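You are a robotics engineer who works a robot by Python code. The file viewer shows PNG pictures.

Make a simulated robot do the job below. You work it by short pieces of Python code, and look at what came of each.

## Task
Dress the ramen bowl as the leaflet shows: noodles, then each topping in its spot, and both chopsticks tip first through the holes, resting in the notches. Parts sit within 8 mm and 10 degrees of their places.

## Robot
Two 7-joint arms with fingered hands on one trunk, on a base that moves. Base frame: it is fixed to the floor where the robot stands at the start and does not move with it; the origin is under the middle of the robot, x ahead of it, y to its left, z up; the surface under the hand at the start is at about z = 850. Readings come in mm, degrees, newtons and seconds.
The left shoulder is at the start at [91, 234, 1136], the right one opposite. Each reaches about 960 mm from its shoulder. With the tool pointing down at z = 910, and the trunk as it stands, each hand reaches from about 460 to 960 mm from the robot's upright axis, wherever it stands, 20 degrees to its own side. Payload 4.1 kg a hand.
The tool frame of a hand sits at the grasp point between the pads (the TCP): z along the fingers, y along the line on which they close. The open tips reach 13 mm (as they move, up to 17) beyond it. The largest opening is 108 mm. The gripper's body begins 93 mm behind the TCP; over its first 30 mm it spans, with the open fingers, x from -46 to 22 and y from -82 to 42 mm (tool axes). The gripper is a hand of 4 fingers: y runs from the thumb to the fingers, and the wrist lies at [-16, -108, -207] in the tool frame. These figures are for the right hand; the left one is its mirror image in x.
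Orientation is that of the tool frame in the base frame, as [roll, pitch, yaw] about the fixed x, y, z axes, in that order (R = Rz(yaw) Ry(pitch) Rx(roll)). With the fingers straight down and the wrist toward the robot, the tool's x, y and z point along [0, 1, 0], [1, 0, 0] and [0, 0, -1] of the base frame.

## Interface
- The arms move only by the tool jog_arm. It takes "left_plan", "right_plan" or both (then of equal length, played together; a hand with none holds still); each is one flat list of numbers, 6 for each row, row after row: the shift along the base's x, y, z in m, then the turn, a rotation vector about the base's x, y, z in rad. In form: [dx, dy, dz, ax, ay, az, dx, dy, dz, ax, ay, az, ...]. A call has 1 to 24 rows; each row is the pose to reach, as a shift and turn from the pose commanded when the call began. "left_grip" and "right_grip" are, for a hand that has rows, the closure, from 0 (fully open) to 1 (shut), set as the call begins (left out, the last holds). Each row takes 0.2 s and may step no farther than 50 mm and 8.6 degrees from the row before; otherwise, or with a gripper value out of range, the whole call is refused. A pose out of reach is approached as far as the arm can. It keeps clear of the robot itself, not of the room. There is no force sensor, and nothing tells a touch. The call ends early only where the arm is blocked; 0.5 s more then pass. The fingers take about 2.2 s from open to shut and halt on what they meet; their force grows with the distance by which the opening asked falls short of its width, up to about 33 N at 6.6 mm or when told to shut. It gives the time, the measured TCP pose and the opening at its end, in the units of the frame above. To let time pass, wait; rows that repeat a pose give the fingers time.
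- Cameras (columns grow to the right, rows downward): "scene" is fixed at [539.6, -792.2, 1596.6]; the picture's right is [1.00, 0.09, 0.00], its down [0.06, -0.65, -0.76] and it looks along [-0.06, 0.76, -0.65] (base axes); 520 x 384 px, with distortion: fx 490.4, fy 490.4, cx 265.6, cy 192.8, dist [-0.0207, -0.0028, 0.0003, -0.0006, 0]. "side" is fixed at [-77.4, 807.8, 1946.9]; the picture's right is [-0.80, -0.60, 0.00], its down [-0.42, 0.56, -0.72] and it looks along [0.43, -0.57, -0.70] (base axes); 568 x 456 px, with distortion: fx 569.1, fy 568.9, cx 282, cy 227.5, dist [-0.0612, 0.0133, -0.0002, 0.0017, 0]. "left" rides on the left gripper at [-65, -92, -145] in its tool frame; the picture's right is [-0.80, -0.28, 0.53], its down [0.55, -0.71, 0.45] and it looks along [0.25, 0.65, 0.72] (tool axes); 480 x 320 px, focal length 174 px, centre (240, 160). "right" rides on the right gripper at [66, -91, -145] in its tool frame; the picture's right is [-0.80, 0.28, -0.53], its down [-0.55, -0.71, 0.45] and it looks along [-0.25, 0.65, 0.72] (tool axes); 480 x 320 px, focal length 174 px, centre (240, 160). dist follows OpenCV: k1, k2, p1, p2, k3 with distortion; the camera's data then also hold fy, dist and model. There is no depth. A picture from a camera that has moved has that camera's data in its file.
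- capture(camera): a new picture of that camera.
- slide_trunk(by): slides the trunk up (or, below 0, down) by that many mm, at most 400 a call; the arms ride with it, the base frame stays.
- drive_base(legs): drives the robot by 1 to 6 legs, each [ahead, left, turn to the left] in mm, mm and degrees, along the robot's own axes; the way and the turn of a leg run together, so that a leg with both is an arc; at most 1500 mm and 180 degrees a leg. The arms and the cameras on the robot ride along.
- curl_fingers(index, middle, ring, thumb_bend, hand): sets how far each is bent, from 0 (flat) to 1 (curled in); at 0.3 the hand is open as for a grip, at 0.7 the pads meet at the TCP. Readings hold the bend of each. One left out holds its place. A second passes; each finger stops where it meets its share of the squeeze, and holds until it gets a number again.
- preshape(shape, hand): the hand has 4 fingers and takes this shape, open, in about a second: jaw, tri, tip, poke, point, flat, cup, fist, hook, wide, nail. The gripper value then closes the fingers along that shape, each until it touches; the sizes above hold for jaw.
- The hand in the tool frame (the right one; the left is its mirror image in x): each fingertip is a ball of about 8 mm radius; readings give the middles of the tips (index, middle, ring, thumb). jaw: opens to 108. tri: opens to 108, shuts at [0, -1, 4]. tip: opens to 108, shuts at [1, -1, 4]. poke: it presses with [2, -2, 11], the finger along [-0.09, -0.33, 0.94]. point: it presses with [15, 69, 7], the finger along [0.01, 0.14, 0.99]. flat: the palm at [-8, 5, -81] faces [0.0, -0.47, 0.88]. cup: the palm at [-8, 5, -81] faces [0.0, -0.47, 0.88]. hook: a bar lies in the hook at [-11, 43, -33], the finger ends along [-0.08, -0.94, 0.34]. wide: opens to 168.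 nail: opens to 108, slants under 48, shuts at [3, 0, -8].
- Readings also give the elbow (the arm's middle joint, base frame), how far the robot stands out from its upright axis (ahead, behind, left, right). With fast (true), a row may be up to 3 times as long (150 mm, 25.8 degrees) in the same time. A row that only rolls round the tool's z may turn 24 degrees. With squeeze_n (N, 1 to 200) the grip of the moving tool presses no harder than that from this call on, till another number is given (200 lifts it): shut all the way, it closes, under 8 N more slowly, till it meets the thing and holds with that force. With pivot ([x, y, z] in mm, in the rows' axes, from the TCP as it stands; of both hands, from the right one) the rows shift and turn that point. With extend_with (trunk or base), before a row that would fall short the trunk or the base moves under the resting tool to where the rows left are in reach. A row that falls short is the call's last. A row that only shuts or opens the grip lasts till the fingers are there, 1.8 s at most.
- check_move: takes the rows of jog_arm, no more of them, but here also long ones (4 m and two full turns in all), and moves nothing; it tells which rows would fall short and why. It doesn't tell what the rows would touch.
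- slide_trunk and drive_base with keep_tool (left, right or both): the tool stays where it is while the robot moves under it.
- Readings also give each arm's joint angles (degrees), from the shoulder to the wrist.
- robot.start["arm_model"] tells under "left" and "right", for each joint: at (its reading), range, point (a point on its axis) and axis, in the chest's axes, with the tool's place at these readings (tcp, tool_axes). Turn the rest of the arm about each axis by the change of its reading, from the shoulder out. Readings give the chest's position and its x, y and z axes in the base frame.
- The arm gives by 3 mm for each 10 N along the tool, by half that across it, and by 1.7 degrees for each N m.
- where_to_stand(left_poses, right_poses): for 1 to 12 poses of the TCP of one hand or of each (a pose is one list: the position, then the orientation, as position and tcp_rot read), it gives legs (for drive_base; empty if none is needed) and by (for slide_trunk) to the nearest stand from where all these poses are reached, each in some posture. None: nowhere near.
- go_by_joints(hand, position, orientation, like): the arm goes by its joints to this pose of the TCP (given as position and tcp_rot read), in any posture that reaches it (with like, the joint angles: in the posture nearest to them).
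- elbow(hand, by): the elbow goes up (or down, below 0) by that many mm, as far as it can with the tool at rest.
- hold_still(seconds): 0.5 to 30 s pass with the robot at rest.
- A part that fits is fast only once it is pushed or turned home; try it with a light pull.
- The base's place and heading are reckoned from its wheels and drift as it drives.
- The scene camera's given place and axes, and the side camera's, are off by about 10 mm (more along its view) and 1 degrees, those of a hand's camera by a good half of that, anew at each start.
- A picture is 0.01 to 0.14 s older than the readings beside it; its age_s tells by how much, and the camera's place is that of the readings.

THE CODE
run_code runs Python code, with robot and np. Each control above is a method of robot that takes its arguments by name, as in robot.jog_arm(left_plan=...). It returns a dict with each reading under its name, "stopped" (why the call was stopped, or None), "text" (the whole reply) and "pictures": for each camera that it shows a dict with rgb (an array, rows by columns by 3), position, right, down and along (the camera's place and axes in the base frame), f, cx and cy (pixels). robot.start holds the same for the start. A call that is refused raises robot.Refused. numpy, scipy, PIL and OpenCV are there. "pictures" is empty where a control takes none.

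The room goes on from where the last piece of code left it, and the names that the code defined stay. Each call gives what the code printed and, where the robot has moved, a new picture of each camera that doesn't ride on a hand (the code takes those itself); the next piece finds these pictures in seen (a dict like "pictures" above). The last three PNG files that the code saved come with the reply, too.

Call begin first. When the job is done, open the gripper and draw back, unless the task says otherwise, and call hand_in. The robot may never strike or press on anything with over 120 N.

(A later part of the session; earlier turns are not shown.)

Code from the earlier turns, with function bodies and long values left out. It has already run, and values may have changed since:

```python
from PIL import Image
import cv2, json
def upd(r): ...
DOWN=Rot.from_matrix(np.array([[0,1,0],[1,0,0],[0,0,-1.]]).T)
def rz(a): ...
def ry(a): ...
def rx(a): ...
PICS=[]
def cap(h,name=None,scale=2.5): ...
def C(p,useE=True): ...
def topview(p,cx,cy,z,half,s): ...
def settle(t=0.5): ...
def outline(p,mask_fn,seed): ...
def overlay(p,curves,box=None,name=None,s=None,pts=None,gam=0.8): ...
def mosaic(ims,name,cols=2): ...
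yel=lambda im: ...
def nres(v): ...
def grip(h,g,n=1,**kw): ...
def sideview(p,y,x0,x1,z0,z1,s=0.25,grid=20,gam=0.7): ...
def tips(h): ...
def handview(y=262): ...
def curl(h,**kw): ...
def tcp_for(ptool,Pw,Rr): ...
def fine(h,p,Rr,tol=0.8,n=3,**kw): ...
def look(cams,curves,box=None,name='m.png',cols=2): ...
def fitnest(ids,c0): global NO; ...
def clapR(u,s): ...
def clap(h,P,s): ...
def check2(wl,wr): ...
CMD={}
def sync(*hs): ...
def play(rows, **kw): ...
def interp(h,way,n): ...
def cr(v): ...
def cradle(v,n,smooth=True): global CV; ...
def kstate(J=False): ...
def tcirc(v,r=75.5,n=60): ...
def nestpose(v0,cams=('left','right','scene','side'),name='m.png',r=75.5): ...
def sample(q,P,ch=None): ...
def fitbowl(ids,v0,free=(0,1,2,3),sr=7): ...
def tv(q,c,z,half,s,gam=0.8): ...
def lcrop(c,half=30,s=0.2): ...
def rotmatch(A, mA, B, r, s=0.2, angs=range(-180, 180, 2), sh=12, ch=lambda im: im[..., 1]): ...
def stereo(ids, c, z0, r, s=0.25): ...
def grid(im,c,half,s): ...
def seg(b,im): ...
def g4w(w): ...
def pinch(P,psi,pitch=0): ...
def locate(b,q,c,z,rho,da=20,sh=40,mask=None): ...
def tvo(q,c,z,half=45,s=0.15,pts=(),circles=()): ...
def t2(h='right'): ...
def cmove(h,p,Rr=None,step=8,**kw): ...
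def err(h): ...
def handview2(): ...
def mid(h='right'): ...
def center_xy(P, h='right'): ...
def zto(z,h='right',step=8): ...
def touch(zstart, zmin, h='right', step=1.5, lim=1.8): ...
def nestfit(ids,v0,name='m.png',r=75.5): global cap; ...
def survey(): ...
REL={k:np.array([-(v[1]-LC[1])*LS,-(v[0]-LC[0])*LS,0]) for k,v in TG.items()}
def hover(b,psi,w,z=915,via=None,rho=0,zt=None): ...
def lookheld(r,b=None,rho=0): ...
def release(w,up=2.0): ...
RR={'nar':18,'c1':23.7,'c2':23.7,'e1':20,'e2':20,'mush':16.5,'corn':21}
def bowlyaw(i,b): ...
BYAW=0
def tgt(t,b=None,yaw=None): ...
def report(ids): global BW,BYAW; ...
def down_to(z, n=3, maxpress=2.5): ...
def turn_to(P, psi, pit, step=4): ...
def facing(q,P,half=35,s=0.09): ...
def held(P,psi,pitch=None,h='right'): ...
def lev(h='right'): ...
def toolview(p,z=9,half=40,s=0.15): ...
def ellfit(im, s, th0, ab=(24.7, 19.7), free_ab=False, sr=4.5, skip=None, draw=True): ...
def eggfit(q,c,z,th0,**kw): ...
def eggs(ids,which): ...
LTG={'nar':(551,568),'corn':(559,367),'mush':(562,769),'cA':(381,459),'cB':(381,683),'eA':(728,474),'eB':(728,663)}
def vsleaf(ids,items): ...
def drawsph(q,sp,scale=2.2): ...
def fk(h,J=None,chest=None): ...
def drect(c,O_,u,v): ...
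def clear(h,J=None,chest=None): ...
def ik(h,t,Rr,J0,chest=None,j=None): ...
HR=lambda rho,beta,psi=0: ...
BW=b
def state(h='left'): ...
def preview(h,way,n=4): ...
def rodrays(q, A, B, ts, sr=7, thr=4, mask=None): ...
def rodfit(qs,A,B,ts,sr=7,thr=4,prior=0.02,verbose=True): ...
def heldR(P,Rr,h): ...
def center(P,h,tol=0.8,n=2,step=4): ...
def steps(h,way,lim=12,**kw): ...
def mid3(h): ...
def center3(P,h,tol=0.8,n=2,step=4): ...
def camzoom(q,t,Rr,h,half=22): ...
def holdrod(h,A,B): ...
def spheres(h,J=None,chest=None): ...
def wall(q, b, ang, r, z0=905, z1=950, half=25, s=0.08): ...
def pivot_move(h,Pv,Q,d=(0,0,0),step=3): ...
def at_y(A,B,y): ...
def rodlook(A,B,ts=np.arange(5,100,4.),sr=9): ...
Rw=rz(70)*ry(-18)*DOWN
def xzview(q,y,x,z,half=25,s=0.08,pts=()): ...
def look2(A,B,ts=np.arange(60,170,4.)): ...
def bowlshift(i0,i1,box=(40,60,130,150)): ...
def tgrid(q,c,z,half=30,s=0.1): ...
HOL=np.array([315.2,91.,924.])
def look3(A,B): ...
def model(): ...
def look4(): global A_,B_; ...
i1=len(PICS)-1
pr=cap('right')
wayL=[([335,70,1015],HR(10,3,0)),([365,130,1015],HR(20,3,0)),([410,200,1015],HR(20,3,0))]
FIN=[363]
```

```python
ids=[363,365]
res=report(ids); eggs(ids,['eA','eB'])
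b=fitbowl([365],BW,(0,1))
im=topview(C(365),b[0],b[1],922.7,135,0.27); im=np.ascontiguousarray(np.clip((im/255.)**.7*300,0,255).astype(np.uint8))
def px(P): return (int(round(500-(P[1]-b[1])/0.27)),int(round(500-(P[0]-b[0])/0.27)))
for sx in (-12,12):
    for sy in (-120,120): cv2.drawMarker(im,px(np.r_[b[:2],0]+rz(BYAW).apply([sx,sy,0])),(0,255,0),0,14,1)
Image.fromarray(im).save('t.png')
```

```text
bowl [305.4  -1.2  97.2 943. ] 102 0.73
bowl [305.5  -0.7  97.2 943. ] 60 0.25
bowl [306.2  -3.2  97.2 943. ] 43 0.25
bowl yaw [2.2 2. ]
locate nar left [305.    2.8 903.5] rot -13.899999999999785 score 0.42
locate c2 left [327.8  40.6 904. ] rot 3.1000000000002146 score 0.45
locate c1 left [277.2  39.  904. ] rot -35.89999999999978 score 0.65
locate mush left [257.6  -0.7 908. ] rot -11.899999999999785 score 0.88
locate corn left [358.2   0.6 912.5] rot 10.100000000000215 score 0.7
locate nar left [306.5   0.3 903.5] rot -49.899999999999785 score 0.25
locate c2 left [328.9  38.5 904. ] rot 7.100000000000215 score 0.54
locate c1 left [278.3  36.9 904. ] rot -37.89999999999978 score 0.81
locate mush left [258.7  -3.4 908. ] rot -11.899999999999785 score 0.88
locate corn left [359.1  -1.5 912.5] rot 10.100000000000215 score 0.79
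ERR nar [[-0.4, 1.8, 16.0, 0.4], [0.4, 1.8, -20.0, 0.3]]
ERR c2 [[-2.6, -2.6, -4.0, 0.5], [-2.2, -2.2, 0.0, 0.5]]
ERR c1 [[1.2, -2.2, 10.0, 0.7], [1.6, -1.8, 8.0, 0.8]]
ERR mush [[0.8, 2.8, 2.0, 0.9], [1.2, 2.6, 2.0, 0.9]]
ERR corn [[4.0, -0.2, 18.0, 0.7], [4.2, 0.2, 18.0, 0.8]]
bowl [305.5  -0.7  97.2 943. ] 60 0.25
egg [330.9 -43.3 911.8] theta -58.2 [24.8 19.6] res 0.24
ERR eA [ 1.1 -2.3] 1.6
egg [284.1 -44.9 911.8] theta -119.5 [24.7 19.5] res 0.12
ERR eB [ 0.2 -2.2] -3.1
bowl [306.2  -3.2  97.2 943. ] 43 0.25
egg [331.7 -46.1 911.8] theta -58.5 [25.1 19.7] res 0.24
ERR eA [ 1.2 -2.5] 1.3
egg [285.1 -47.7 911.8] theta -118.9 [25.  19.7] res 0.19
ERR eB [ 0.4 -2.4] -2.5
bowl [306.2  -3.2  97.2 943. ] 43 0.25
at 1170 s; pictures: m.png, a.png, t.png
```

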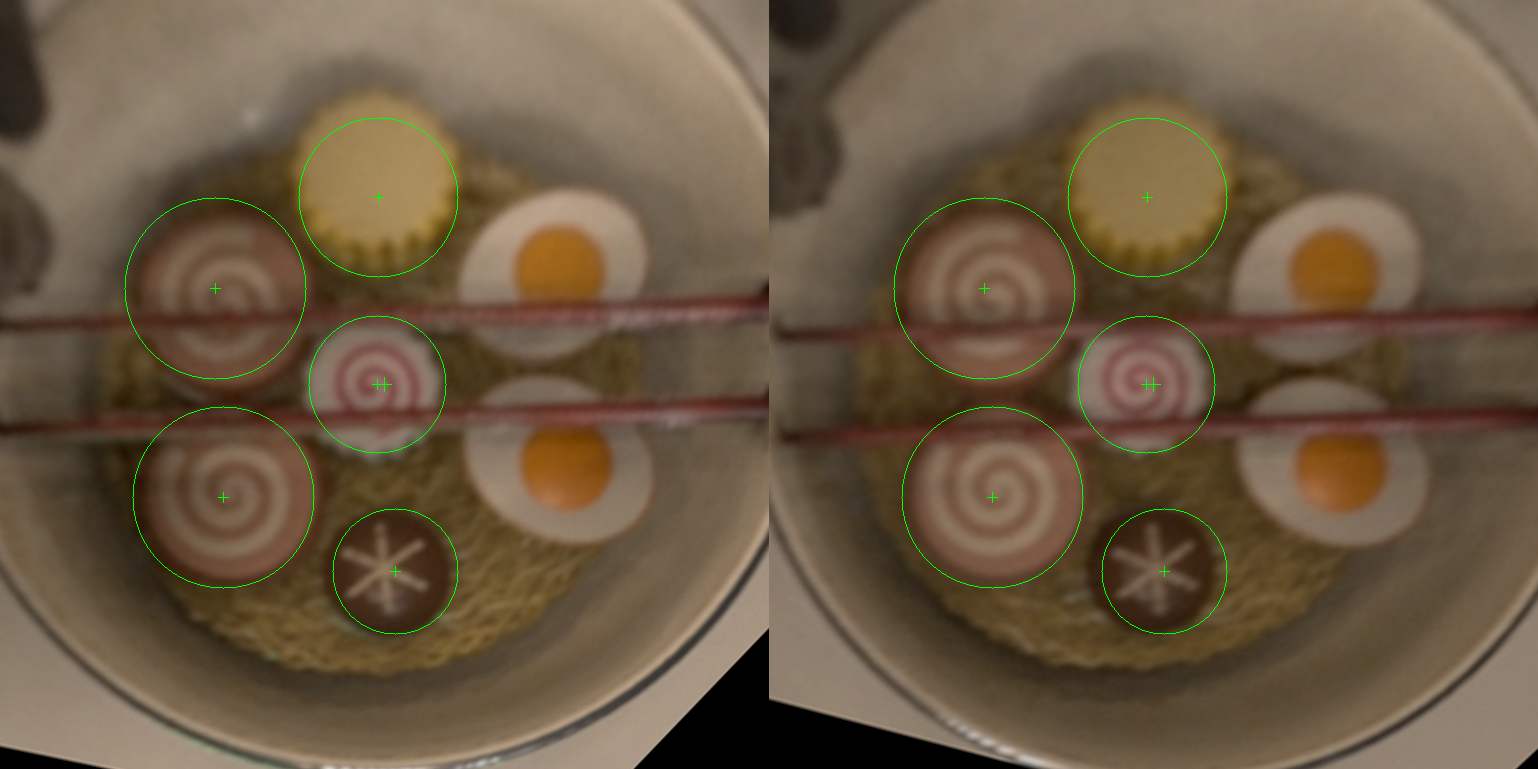

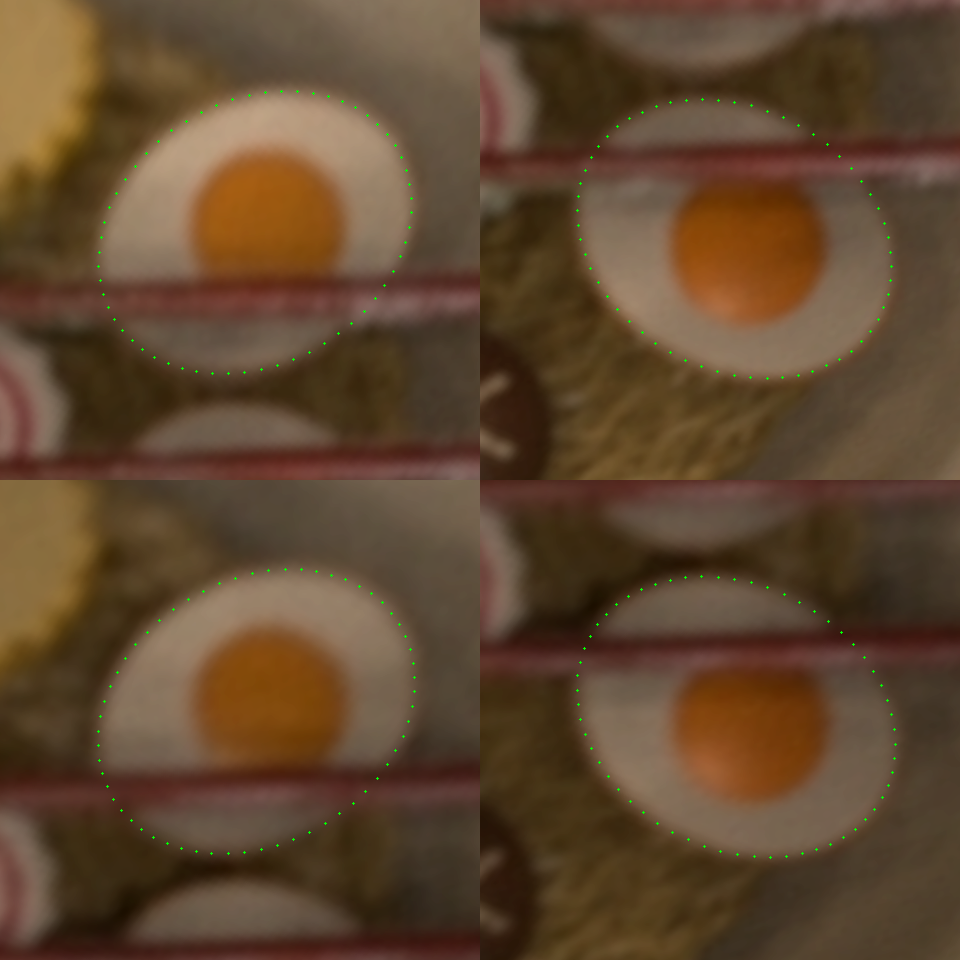

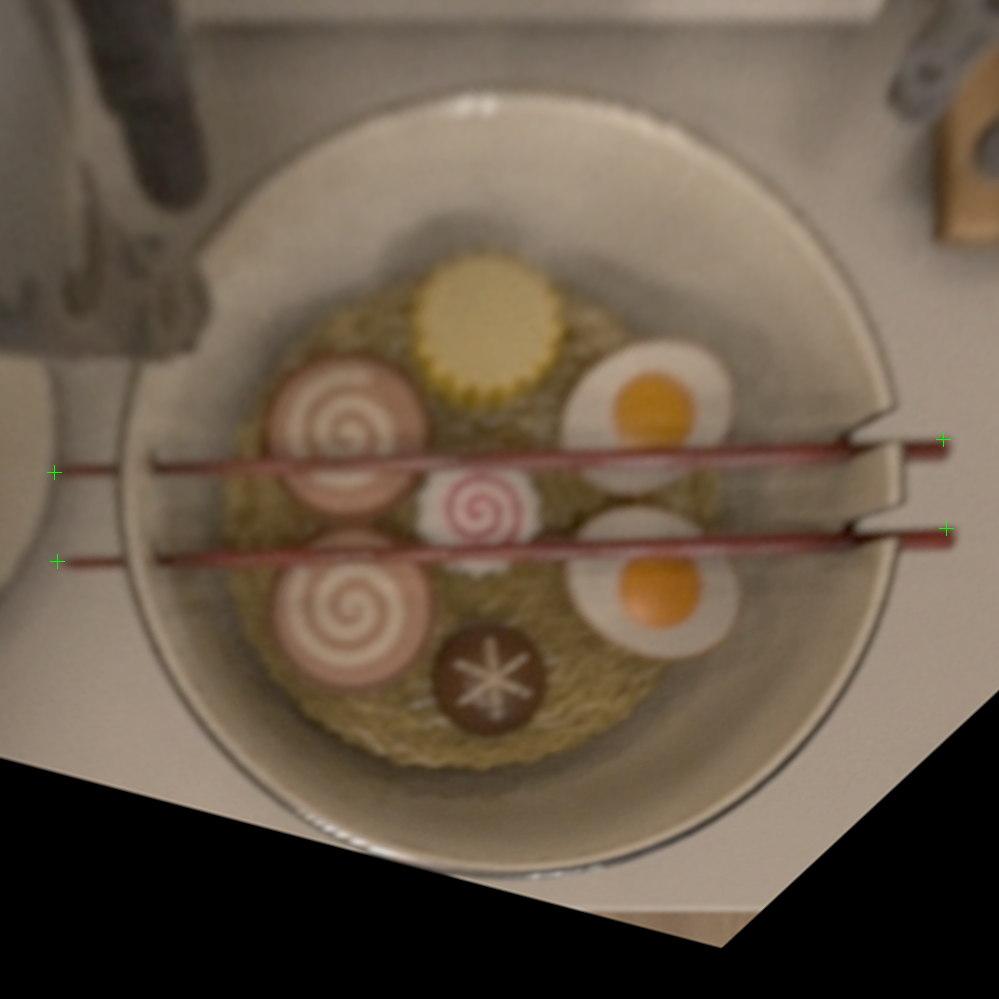

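```python
steps('left',[wayL[2],([450,400,1050],HR(20,3,0)),([540,430,1150],HR(20,3,0))],step=25,astep=4); settle(); sync('left')
print(LTG, RR, REL)
wayR=[([410,-160,990],Rw),([420,-190,1075],rz(55)*ry(-10)*DOWN)]
preview('right',wayR+[([380,-130,1040],rz(45)*DOWN),([370,-90,1020],rz(35)*DOWN)])
```

```text
left [ 411.2  199.9 1016.2] J [ 82.  56. -82. 138.  46. -71. 117.] elb [ 279.  629. 1233.] chest 1193.0 {'gusset': (76, 'pip')}
left [ 450.9  400.  1051.2] J [ 78.  86. -80. 135.  61. -49.  88.] elb [ 132.  746. 1290.] chest 1199.2 {}
left [ 539.7  428.8 1147.1] J [ 88.  81. -75. 115.  85. -55.  67.] elb [ 165.  722. 1317.] chest 1199.2 {}
{'nar': (551, 568), 'corn': (559, 367), 'mush': (562, 769), 'cA': (381, 459), 'cB': (381, 683), 'eA': (728, 474), 'eB': (728, 663)} {'nar': 18, 'c1': 23.7, 'c2': 23.7, 'e1': 20, 'e2': 20, 'mush': 16.5, 'corn': 21} {'nar': array([-0.   , -0.485,  0.   ]), 'corn': array([48.765, -2.426,  0.   ]), 'mush': array([-48.765,  -3.154,   0.   ]), 'cA': array([26.445, 40.759,  0.   ]), 'cB': array([-27.9  ,  40.759,   0.   ]), 'eA': array([ 22.805, -43.427,   0.   ]), 'eB': array([-23.048, -43.427,   0.   ])}
  preview [ 410. -160.  990.] e 0.0 [ 72.  94. -81. 111. 152. -40. -72.] {}
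  preview [ 420. -190. 1075.] e 0.0 [ 85. 101. -84. 118. 130. -40. -35.] {}
  preview [ 380. -130. 1040.] e 0.0 [ 85.  99. -88. 137.  90. -38.  12.] {}
  preview [ 370.  -90. 1020.] e 0.0 [ 119.   92. -137.  142.   52.  -28.   55.] {}
every row is in reach
at 1176 s; pictures: scene, side
```

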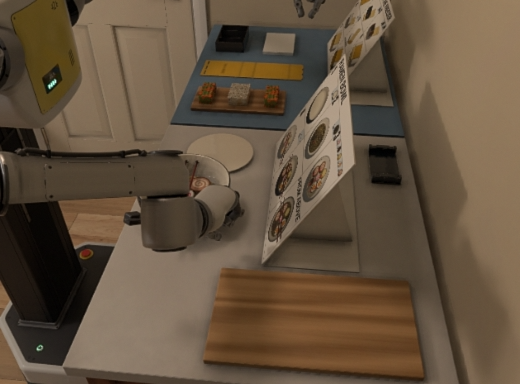

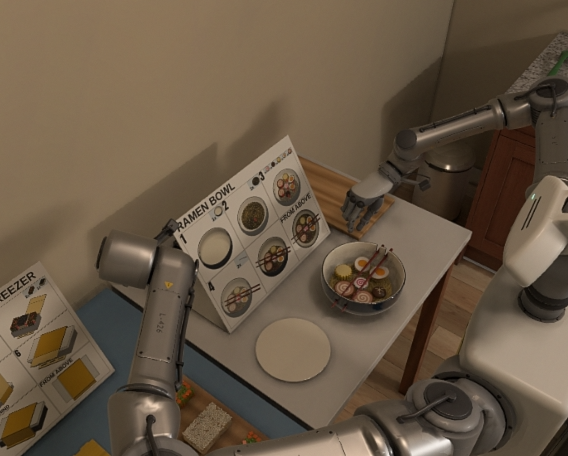

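```python
steps('right',wayR,step=20,astep=4); settle(); FIN.append(cap('right')['id'])
steps('right',[([380,-130,1040],rz(45)*DOWN)],step=20,astep=4); settle(); FIN.append(cap('right','f1.png')['id']); sync('right')
def rodmask(q,b,c,z,half=30,s=0.2,w=4.2):
    n=int(2*half/s); g=half-(np.arange(n)+.5)*s; X=c[0]+g[:,None]+0*g[None]; Y=c[1]+g[None]+0*g[:,None]; m=np.ones((n,n),bool); o=q['position']
    for A,B in [([295.2,-121,922.7],[290.3,119,922.7]),([319.3,-120.5,922.7],[314.3,119.5,922.7])]:
        A=np.array(A)+np.r_[b[:2]-[305.5,-1.1],0]; B=np.array(B)+np.r_[b[:2]-[305.5,-1.1],0]
        a,bb=[o+(P-o)*(z-o[2])/(P[2]-o[2]) for P in (A,B)]; xl=a[0]+(Y-a[1])*(bb[0]-a[0])/(bb[1]-a[1]); m&=abs(X-xl)>w
    return m
def mrot(A,mA,B,mB,r,angs=np.arange(-24,24.1,1),sh=24,s=0.2,chn=1,sign=1):
    n=A.shape[0]; c=n//2
    def hp(a,m):
        a=a[...,chn].astype(np.float32); m=m.astype(np.float32); G=lambda x,s_:cv2.GaussianBlur(x*m,(0,0),s_)/(cv2.GaussianBlur(m,(0,0),s_)+1e-6); return ((G(a,2)-G(a,14))*m).astype(np.float32)
    k=int(r/s); yy,xx=np.mgrid[-k:k,-k:k]; m=((xx**2+yy**2<k*k)&mA[c-k:c+k,c-k:c+k]).astype(np.float32); T=sign*hp(A,mA)[c-k:c+k,c-k:c+k]*m; b=hp(B,mB); out=[]
    for an in angs:
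        M=cv2.getRotationMatrix2D((c-.5,c-.5),float(an),1); sl=np.s_[c-k-sh:c+k+sh,c-k-sh:c+k+sh]
        br=cv2.warpAffine(b,M,(n,n))[sl]; mr=cv2.warpAffine(mB.astype(np.float32),M,(n,n))[sl]; cc=lambda x,t:cv2.matchTemplate(np.ascontiguousarray(x),np.ascontiguousarray(t),cv2.TM_CCORR)
        res=cc(br,T)/np.sqrt(cc(br*br,m)*cc(mr,T*T)+1e-6); out.append((float(res.max()),an))
    return max(out)
ims=[]; BS={i:fitbowl([i],BW,(0,1)) for i in FIN}
for k,t,z,r in [('nar','nar',903.5,12),('c2','cA',904,19),('c1','cB',904,19),('mush','mush',908,13)]:
    A,m=lcrop(LTG[t]); out=[]; col=[np.clip(A*1.5,0,255).astype(np.uint8)]
    for i in FIN:
        c=tgt(t,BS[i]); B=topview(C(i),c[0],c[1],z,30,0.2); mB=rodmask(C(i),BS[i],c,z)
        sc,an=mrot(A,m,B,mB,r,chn=0 if k=='mush' else 1,sign=-1 if k=='mush' else 1); out.append((round(sc,2),round(-an-BYAW,1))); col.append((B*(0.6+0.8*mB[...,None])).clip(0,255).astype(np.uint8))
    print(k,out); ims.append(np.hstack(col))
Image.fromarray(np.vstack(ims)).save('m.png')
```

```text
right [ 408.7 -159.9  990. ] J [ 71.  95. -80. 112. 151. -39. -71.] elb [  67. -417. 1293.] chest 1199.2 {}
right [ 420.4 -190.4 1074. ] J [ 82. 102. -80. 119. 130. -40. -35.] elb [  29. -420. 1325.] chest 1199.2 {}
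pic 367 right
right [ 379.8 -131.5 1040.2] J [ 85. 100. -89. 138.  90. -38.  13.] elb [  40. -416. 1326.] chest 1200.9 {}
pic 368 right
bowl [305.5  -0.7  97.2 943. ] 60 0.25
bowl [306.2  -3.2  97.2 943. ] 43 0.25
bowl [307.6  -2.2  97.2 943. ] 17 0.13
bowl [305.9  -3.3  97.2 943. ] 33 0.24
bowl [305.9  -1.9  97.2 943. ] 57 0.23
nar [(0.98, np.float64(-5.1)), (0.94, np.float64(-3.1)), (0.94, np.float64(-3.1)), (0.89, np.float64(1.9)), (0.94, np.float64(2.9))]
c2 [(0.92, np.float64(3.9)), (0.93, np.float64(2.9)), (0.88, np.float64(0.9)), (0.87, np.float64(0.9)), (0.93, np.float64(1.9))]
c1 [(0.94, np.float64(5.9)), (0.97, np.float64(4.9)), (0.95, np.float64(4.9)), (0.95, np.float64(2.9)), (0.97, np.float64(2.9))]
mush [(0.52, np.float64(0.9)), (0.52, np.float64(-0.1)), (0.47, np.float64(-0.1)), (0.4, np.float64(-24.1)), (0.43, np.float64(0.9))]
at 1182 s; pictures: scene, side, f1.png, m.png
```

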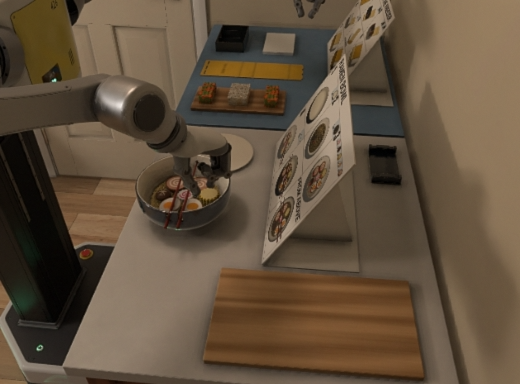

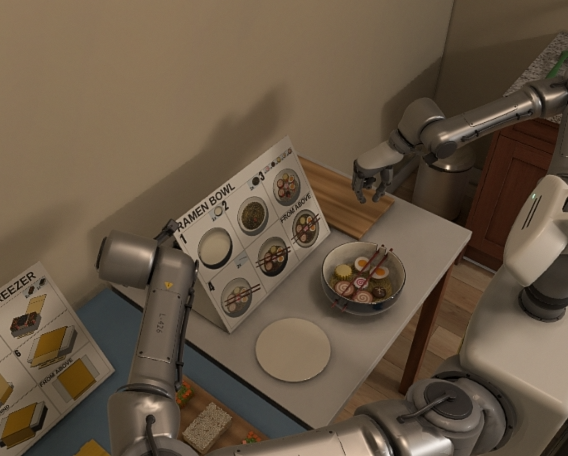

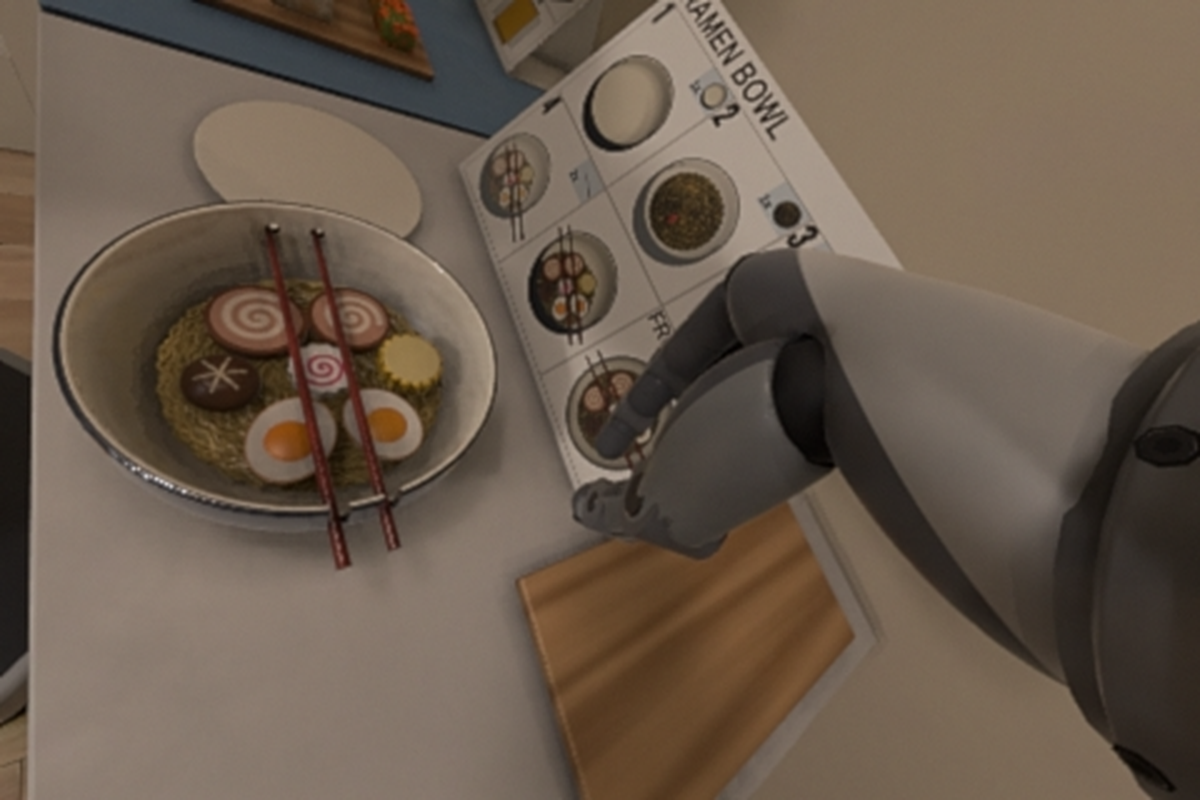

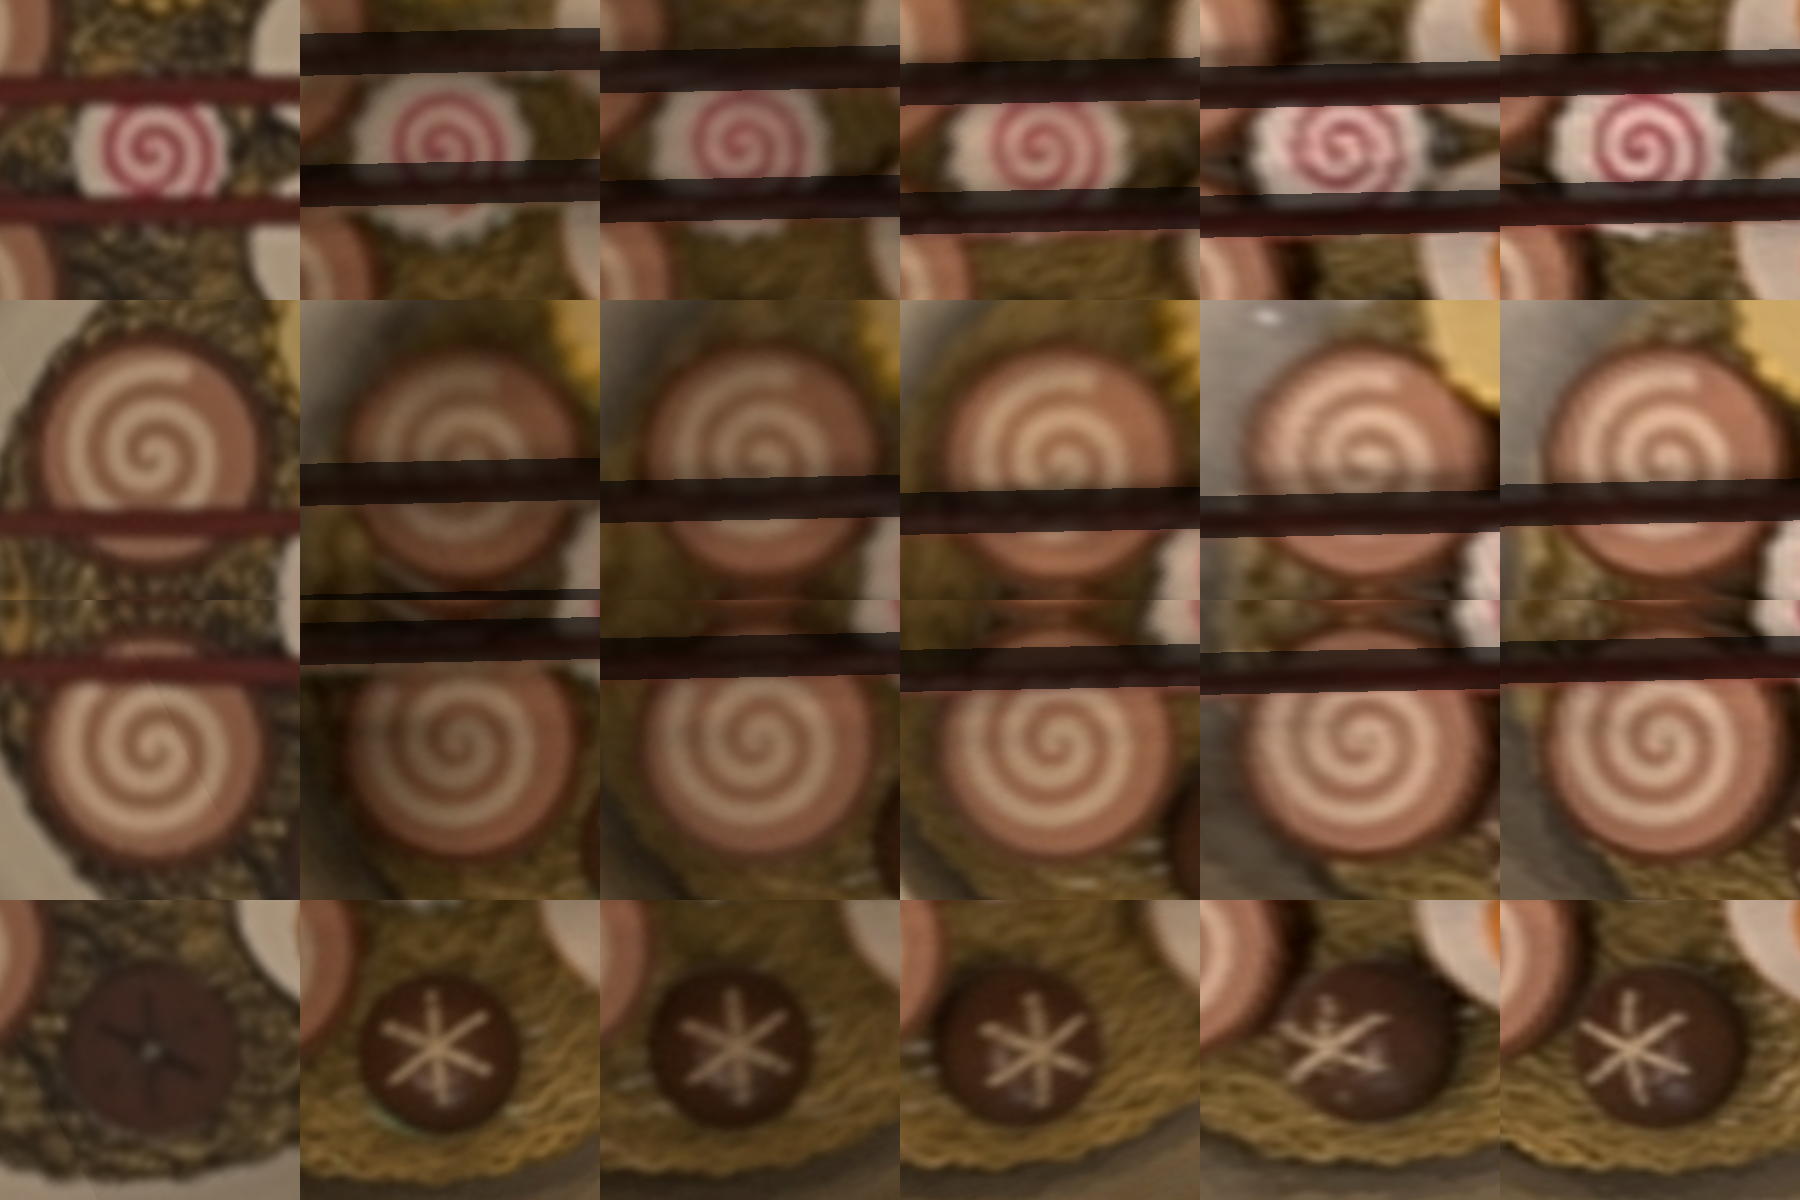

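```python
w=[([420,-190,1085],rz(50)*ry(-8)*DOWN),([430,-330,1140],rz(40)*ry(-8)*DOWN)]
preview('right',w); steps('right',w,step=25,astep=4); settle(); sync()
grip('right',0.0,n=3,squeeze_n=200); grip('left',0.0,n=3,squeeze_n=200); upd(robot.hold_still(seconds=3)); state('left'); state('right')
cap('right','f1.png')
ims=[]
for cam in ('scene','side'):
    a=robot.start['pictures'][cam]['rgb']; b=robot.capture(camera=cam)['pictures'][cam]['rgb']
    im=np.hstack([a,b]); ims.append(np.array(Image.fromarray(im).resize((1900,int(im.shape[0]*1900/im.shape[1])),Image.LANCZOS)))
Image.fromarray(np.vstack(ims)).save('m.png')
```

```text
preview [ 420. -190. 1085.] e 0.0 [ 86. 102. -84. 122. 121. -39. -23.] {}
  preview [ 430. -330. 1140.] e 0.0 [ 88. 107. -82. 103. 132. -52. -34.] {}
every row is in reach
right [ 421.1 -190.2 1084.8] J [ 86. 103. -83. 122. 120. -39. -22.] elb [  26. -421. 1331.] chest 1200.9 {}
right [ 430.3 -329.8 1141.4] J [ 85. 108. -78. 104. 131. -52. -33.] elb [ -10. -423. 1340.] chest 1200.9 {}
right grip 0.0 w 105.2 [0.3, 0.93, 0.95, 0.31] [[-0.6, 61.2, 3.0], [-9.4, -4.3, -51.4], [-27.2, -7.5, -58.6], [-6.9, -61.1, 1.6]] 
left grip 0.0 w 106.0 [0.3, 0.93, 0.95, 0.3] [[-0.2, 59.6, 3.2], [9.4, -4.0, -51.8], [26.8, -8.2, -60.4], [6.8, -60.9, 2.5]] 
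left [ 539.3  429.4 1147.9] J [ 88.  81. -75. 115.  85. -55.  67.] elb [ 161.  726. 1321.] chest 1200.9 {}
right [ 430.4 -329.8 1141.3] J [ 85. 108. -78. 104. 131. -52. -33.] elb [ -10. -423. 1340.] chest 1200.9 {}
pic 369 right
at 1194 s; pictures: scene, side, f1.png, m.png
```

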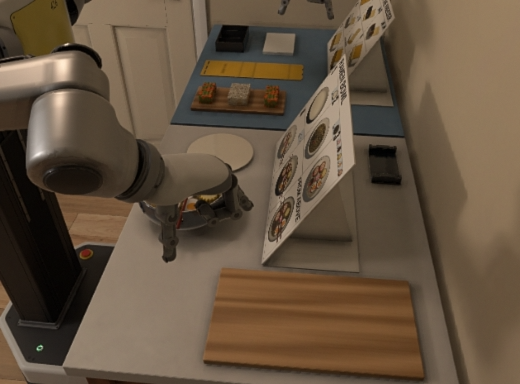

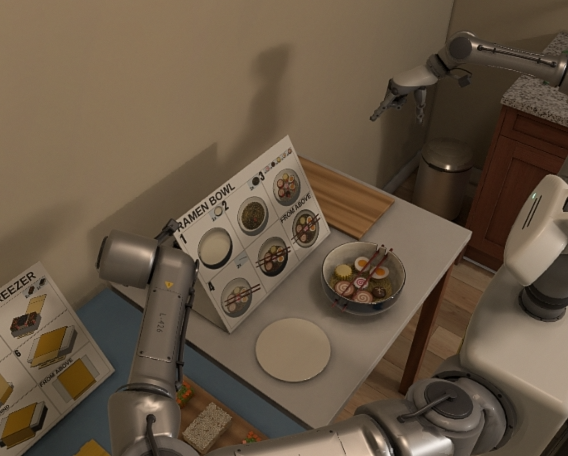

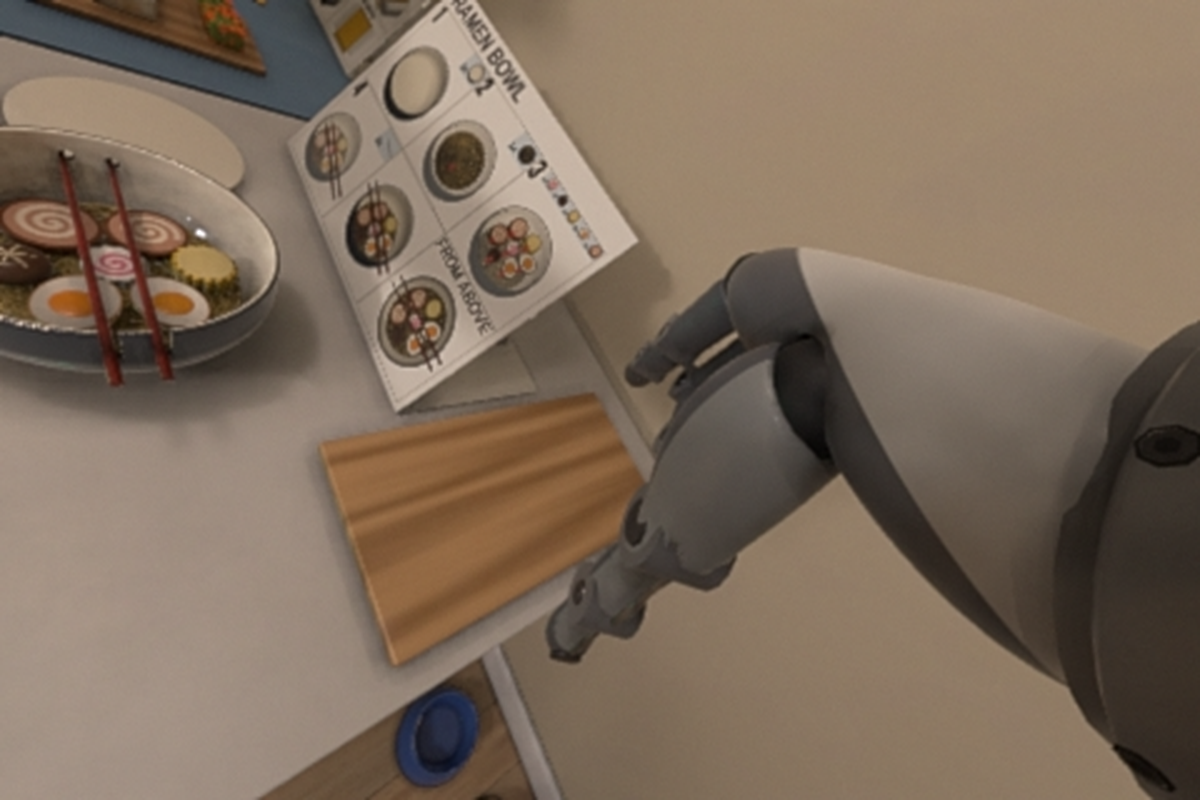

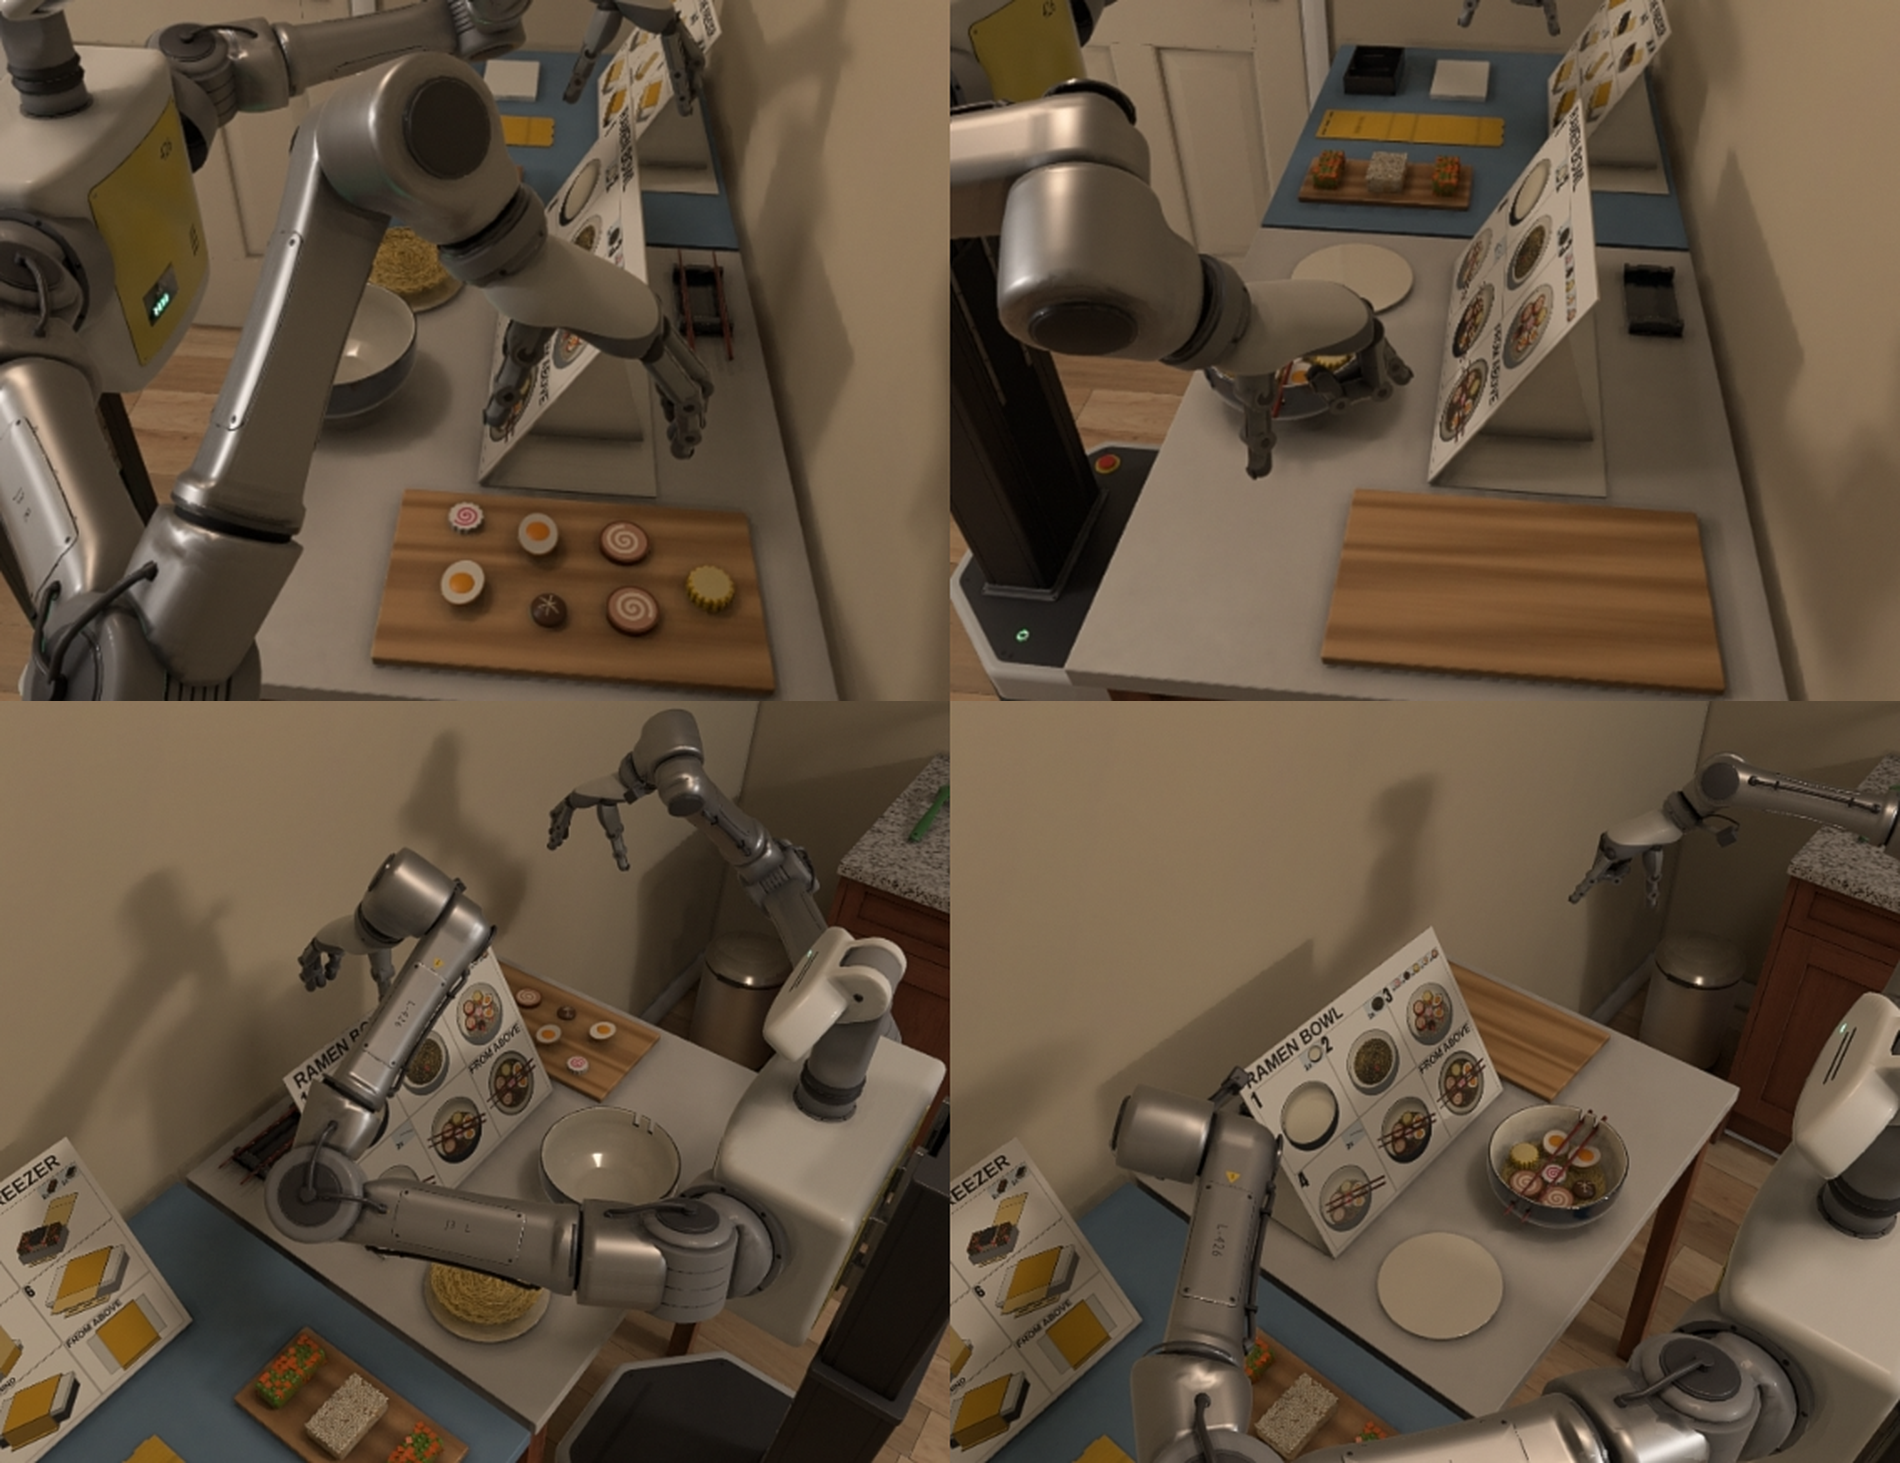

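Request:
hand_in()

```text
Handed in.
```

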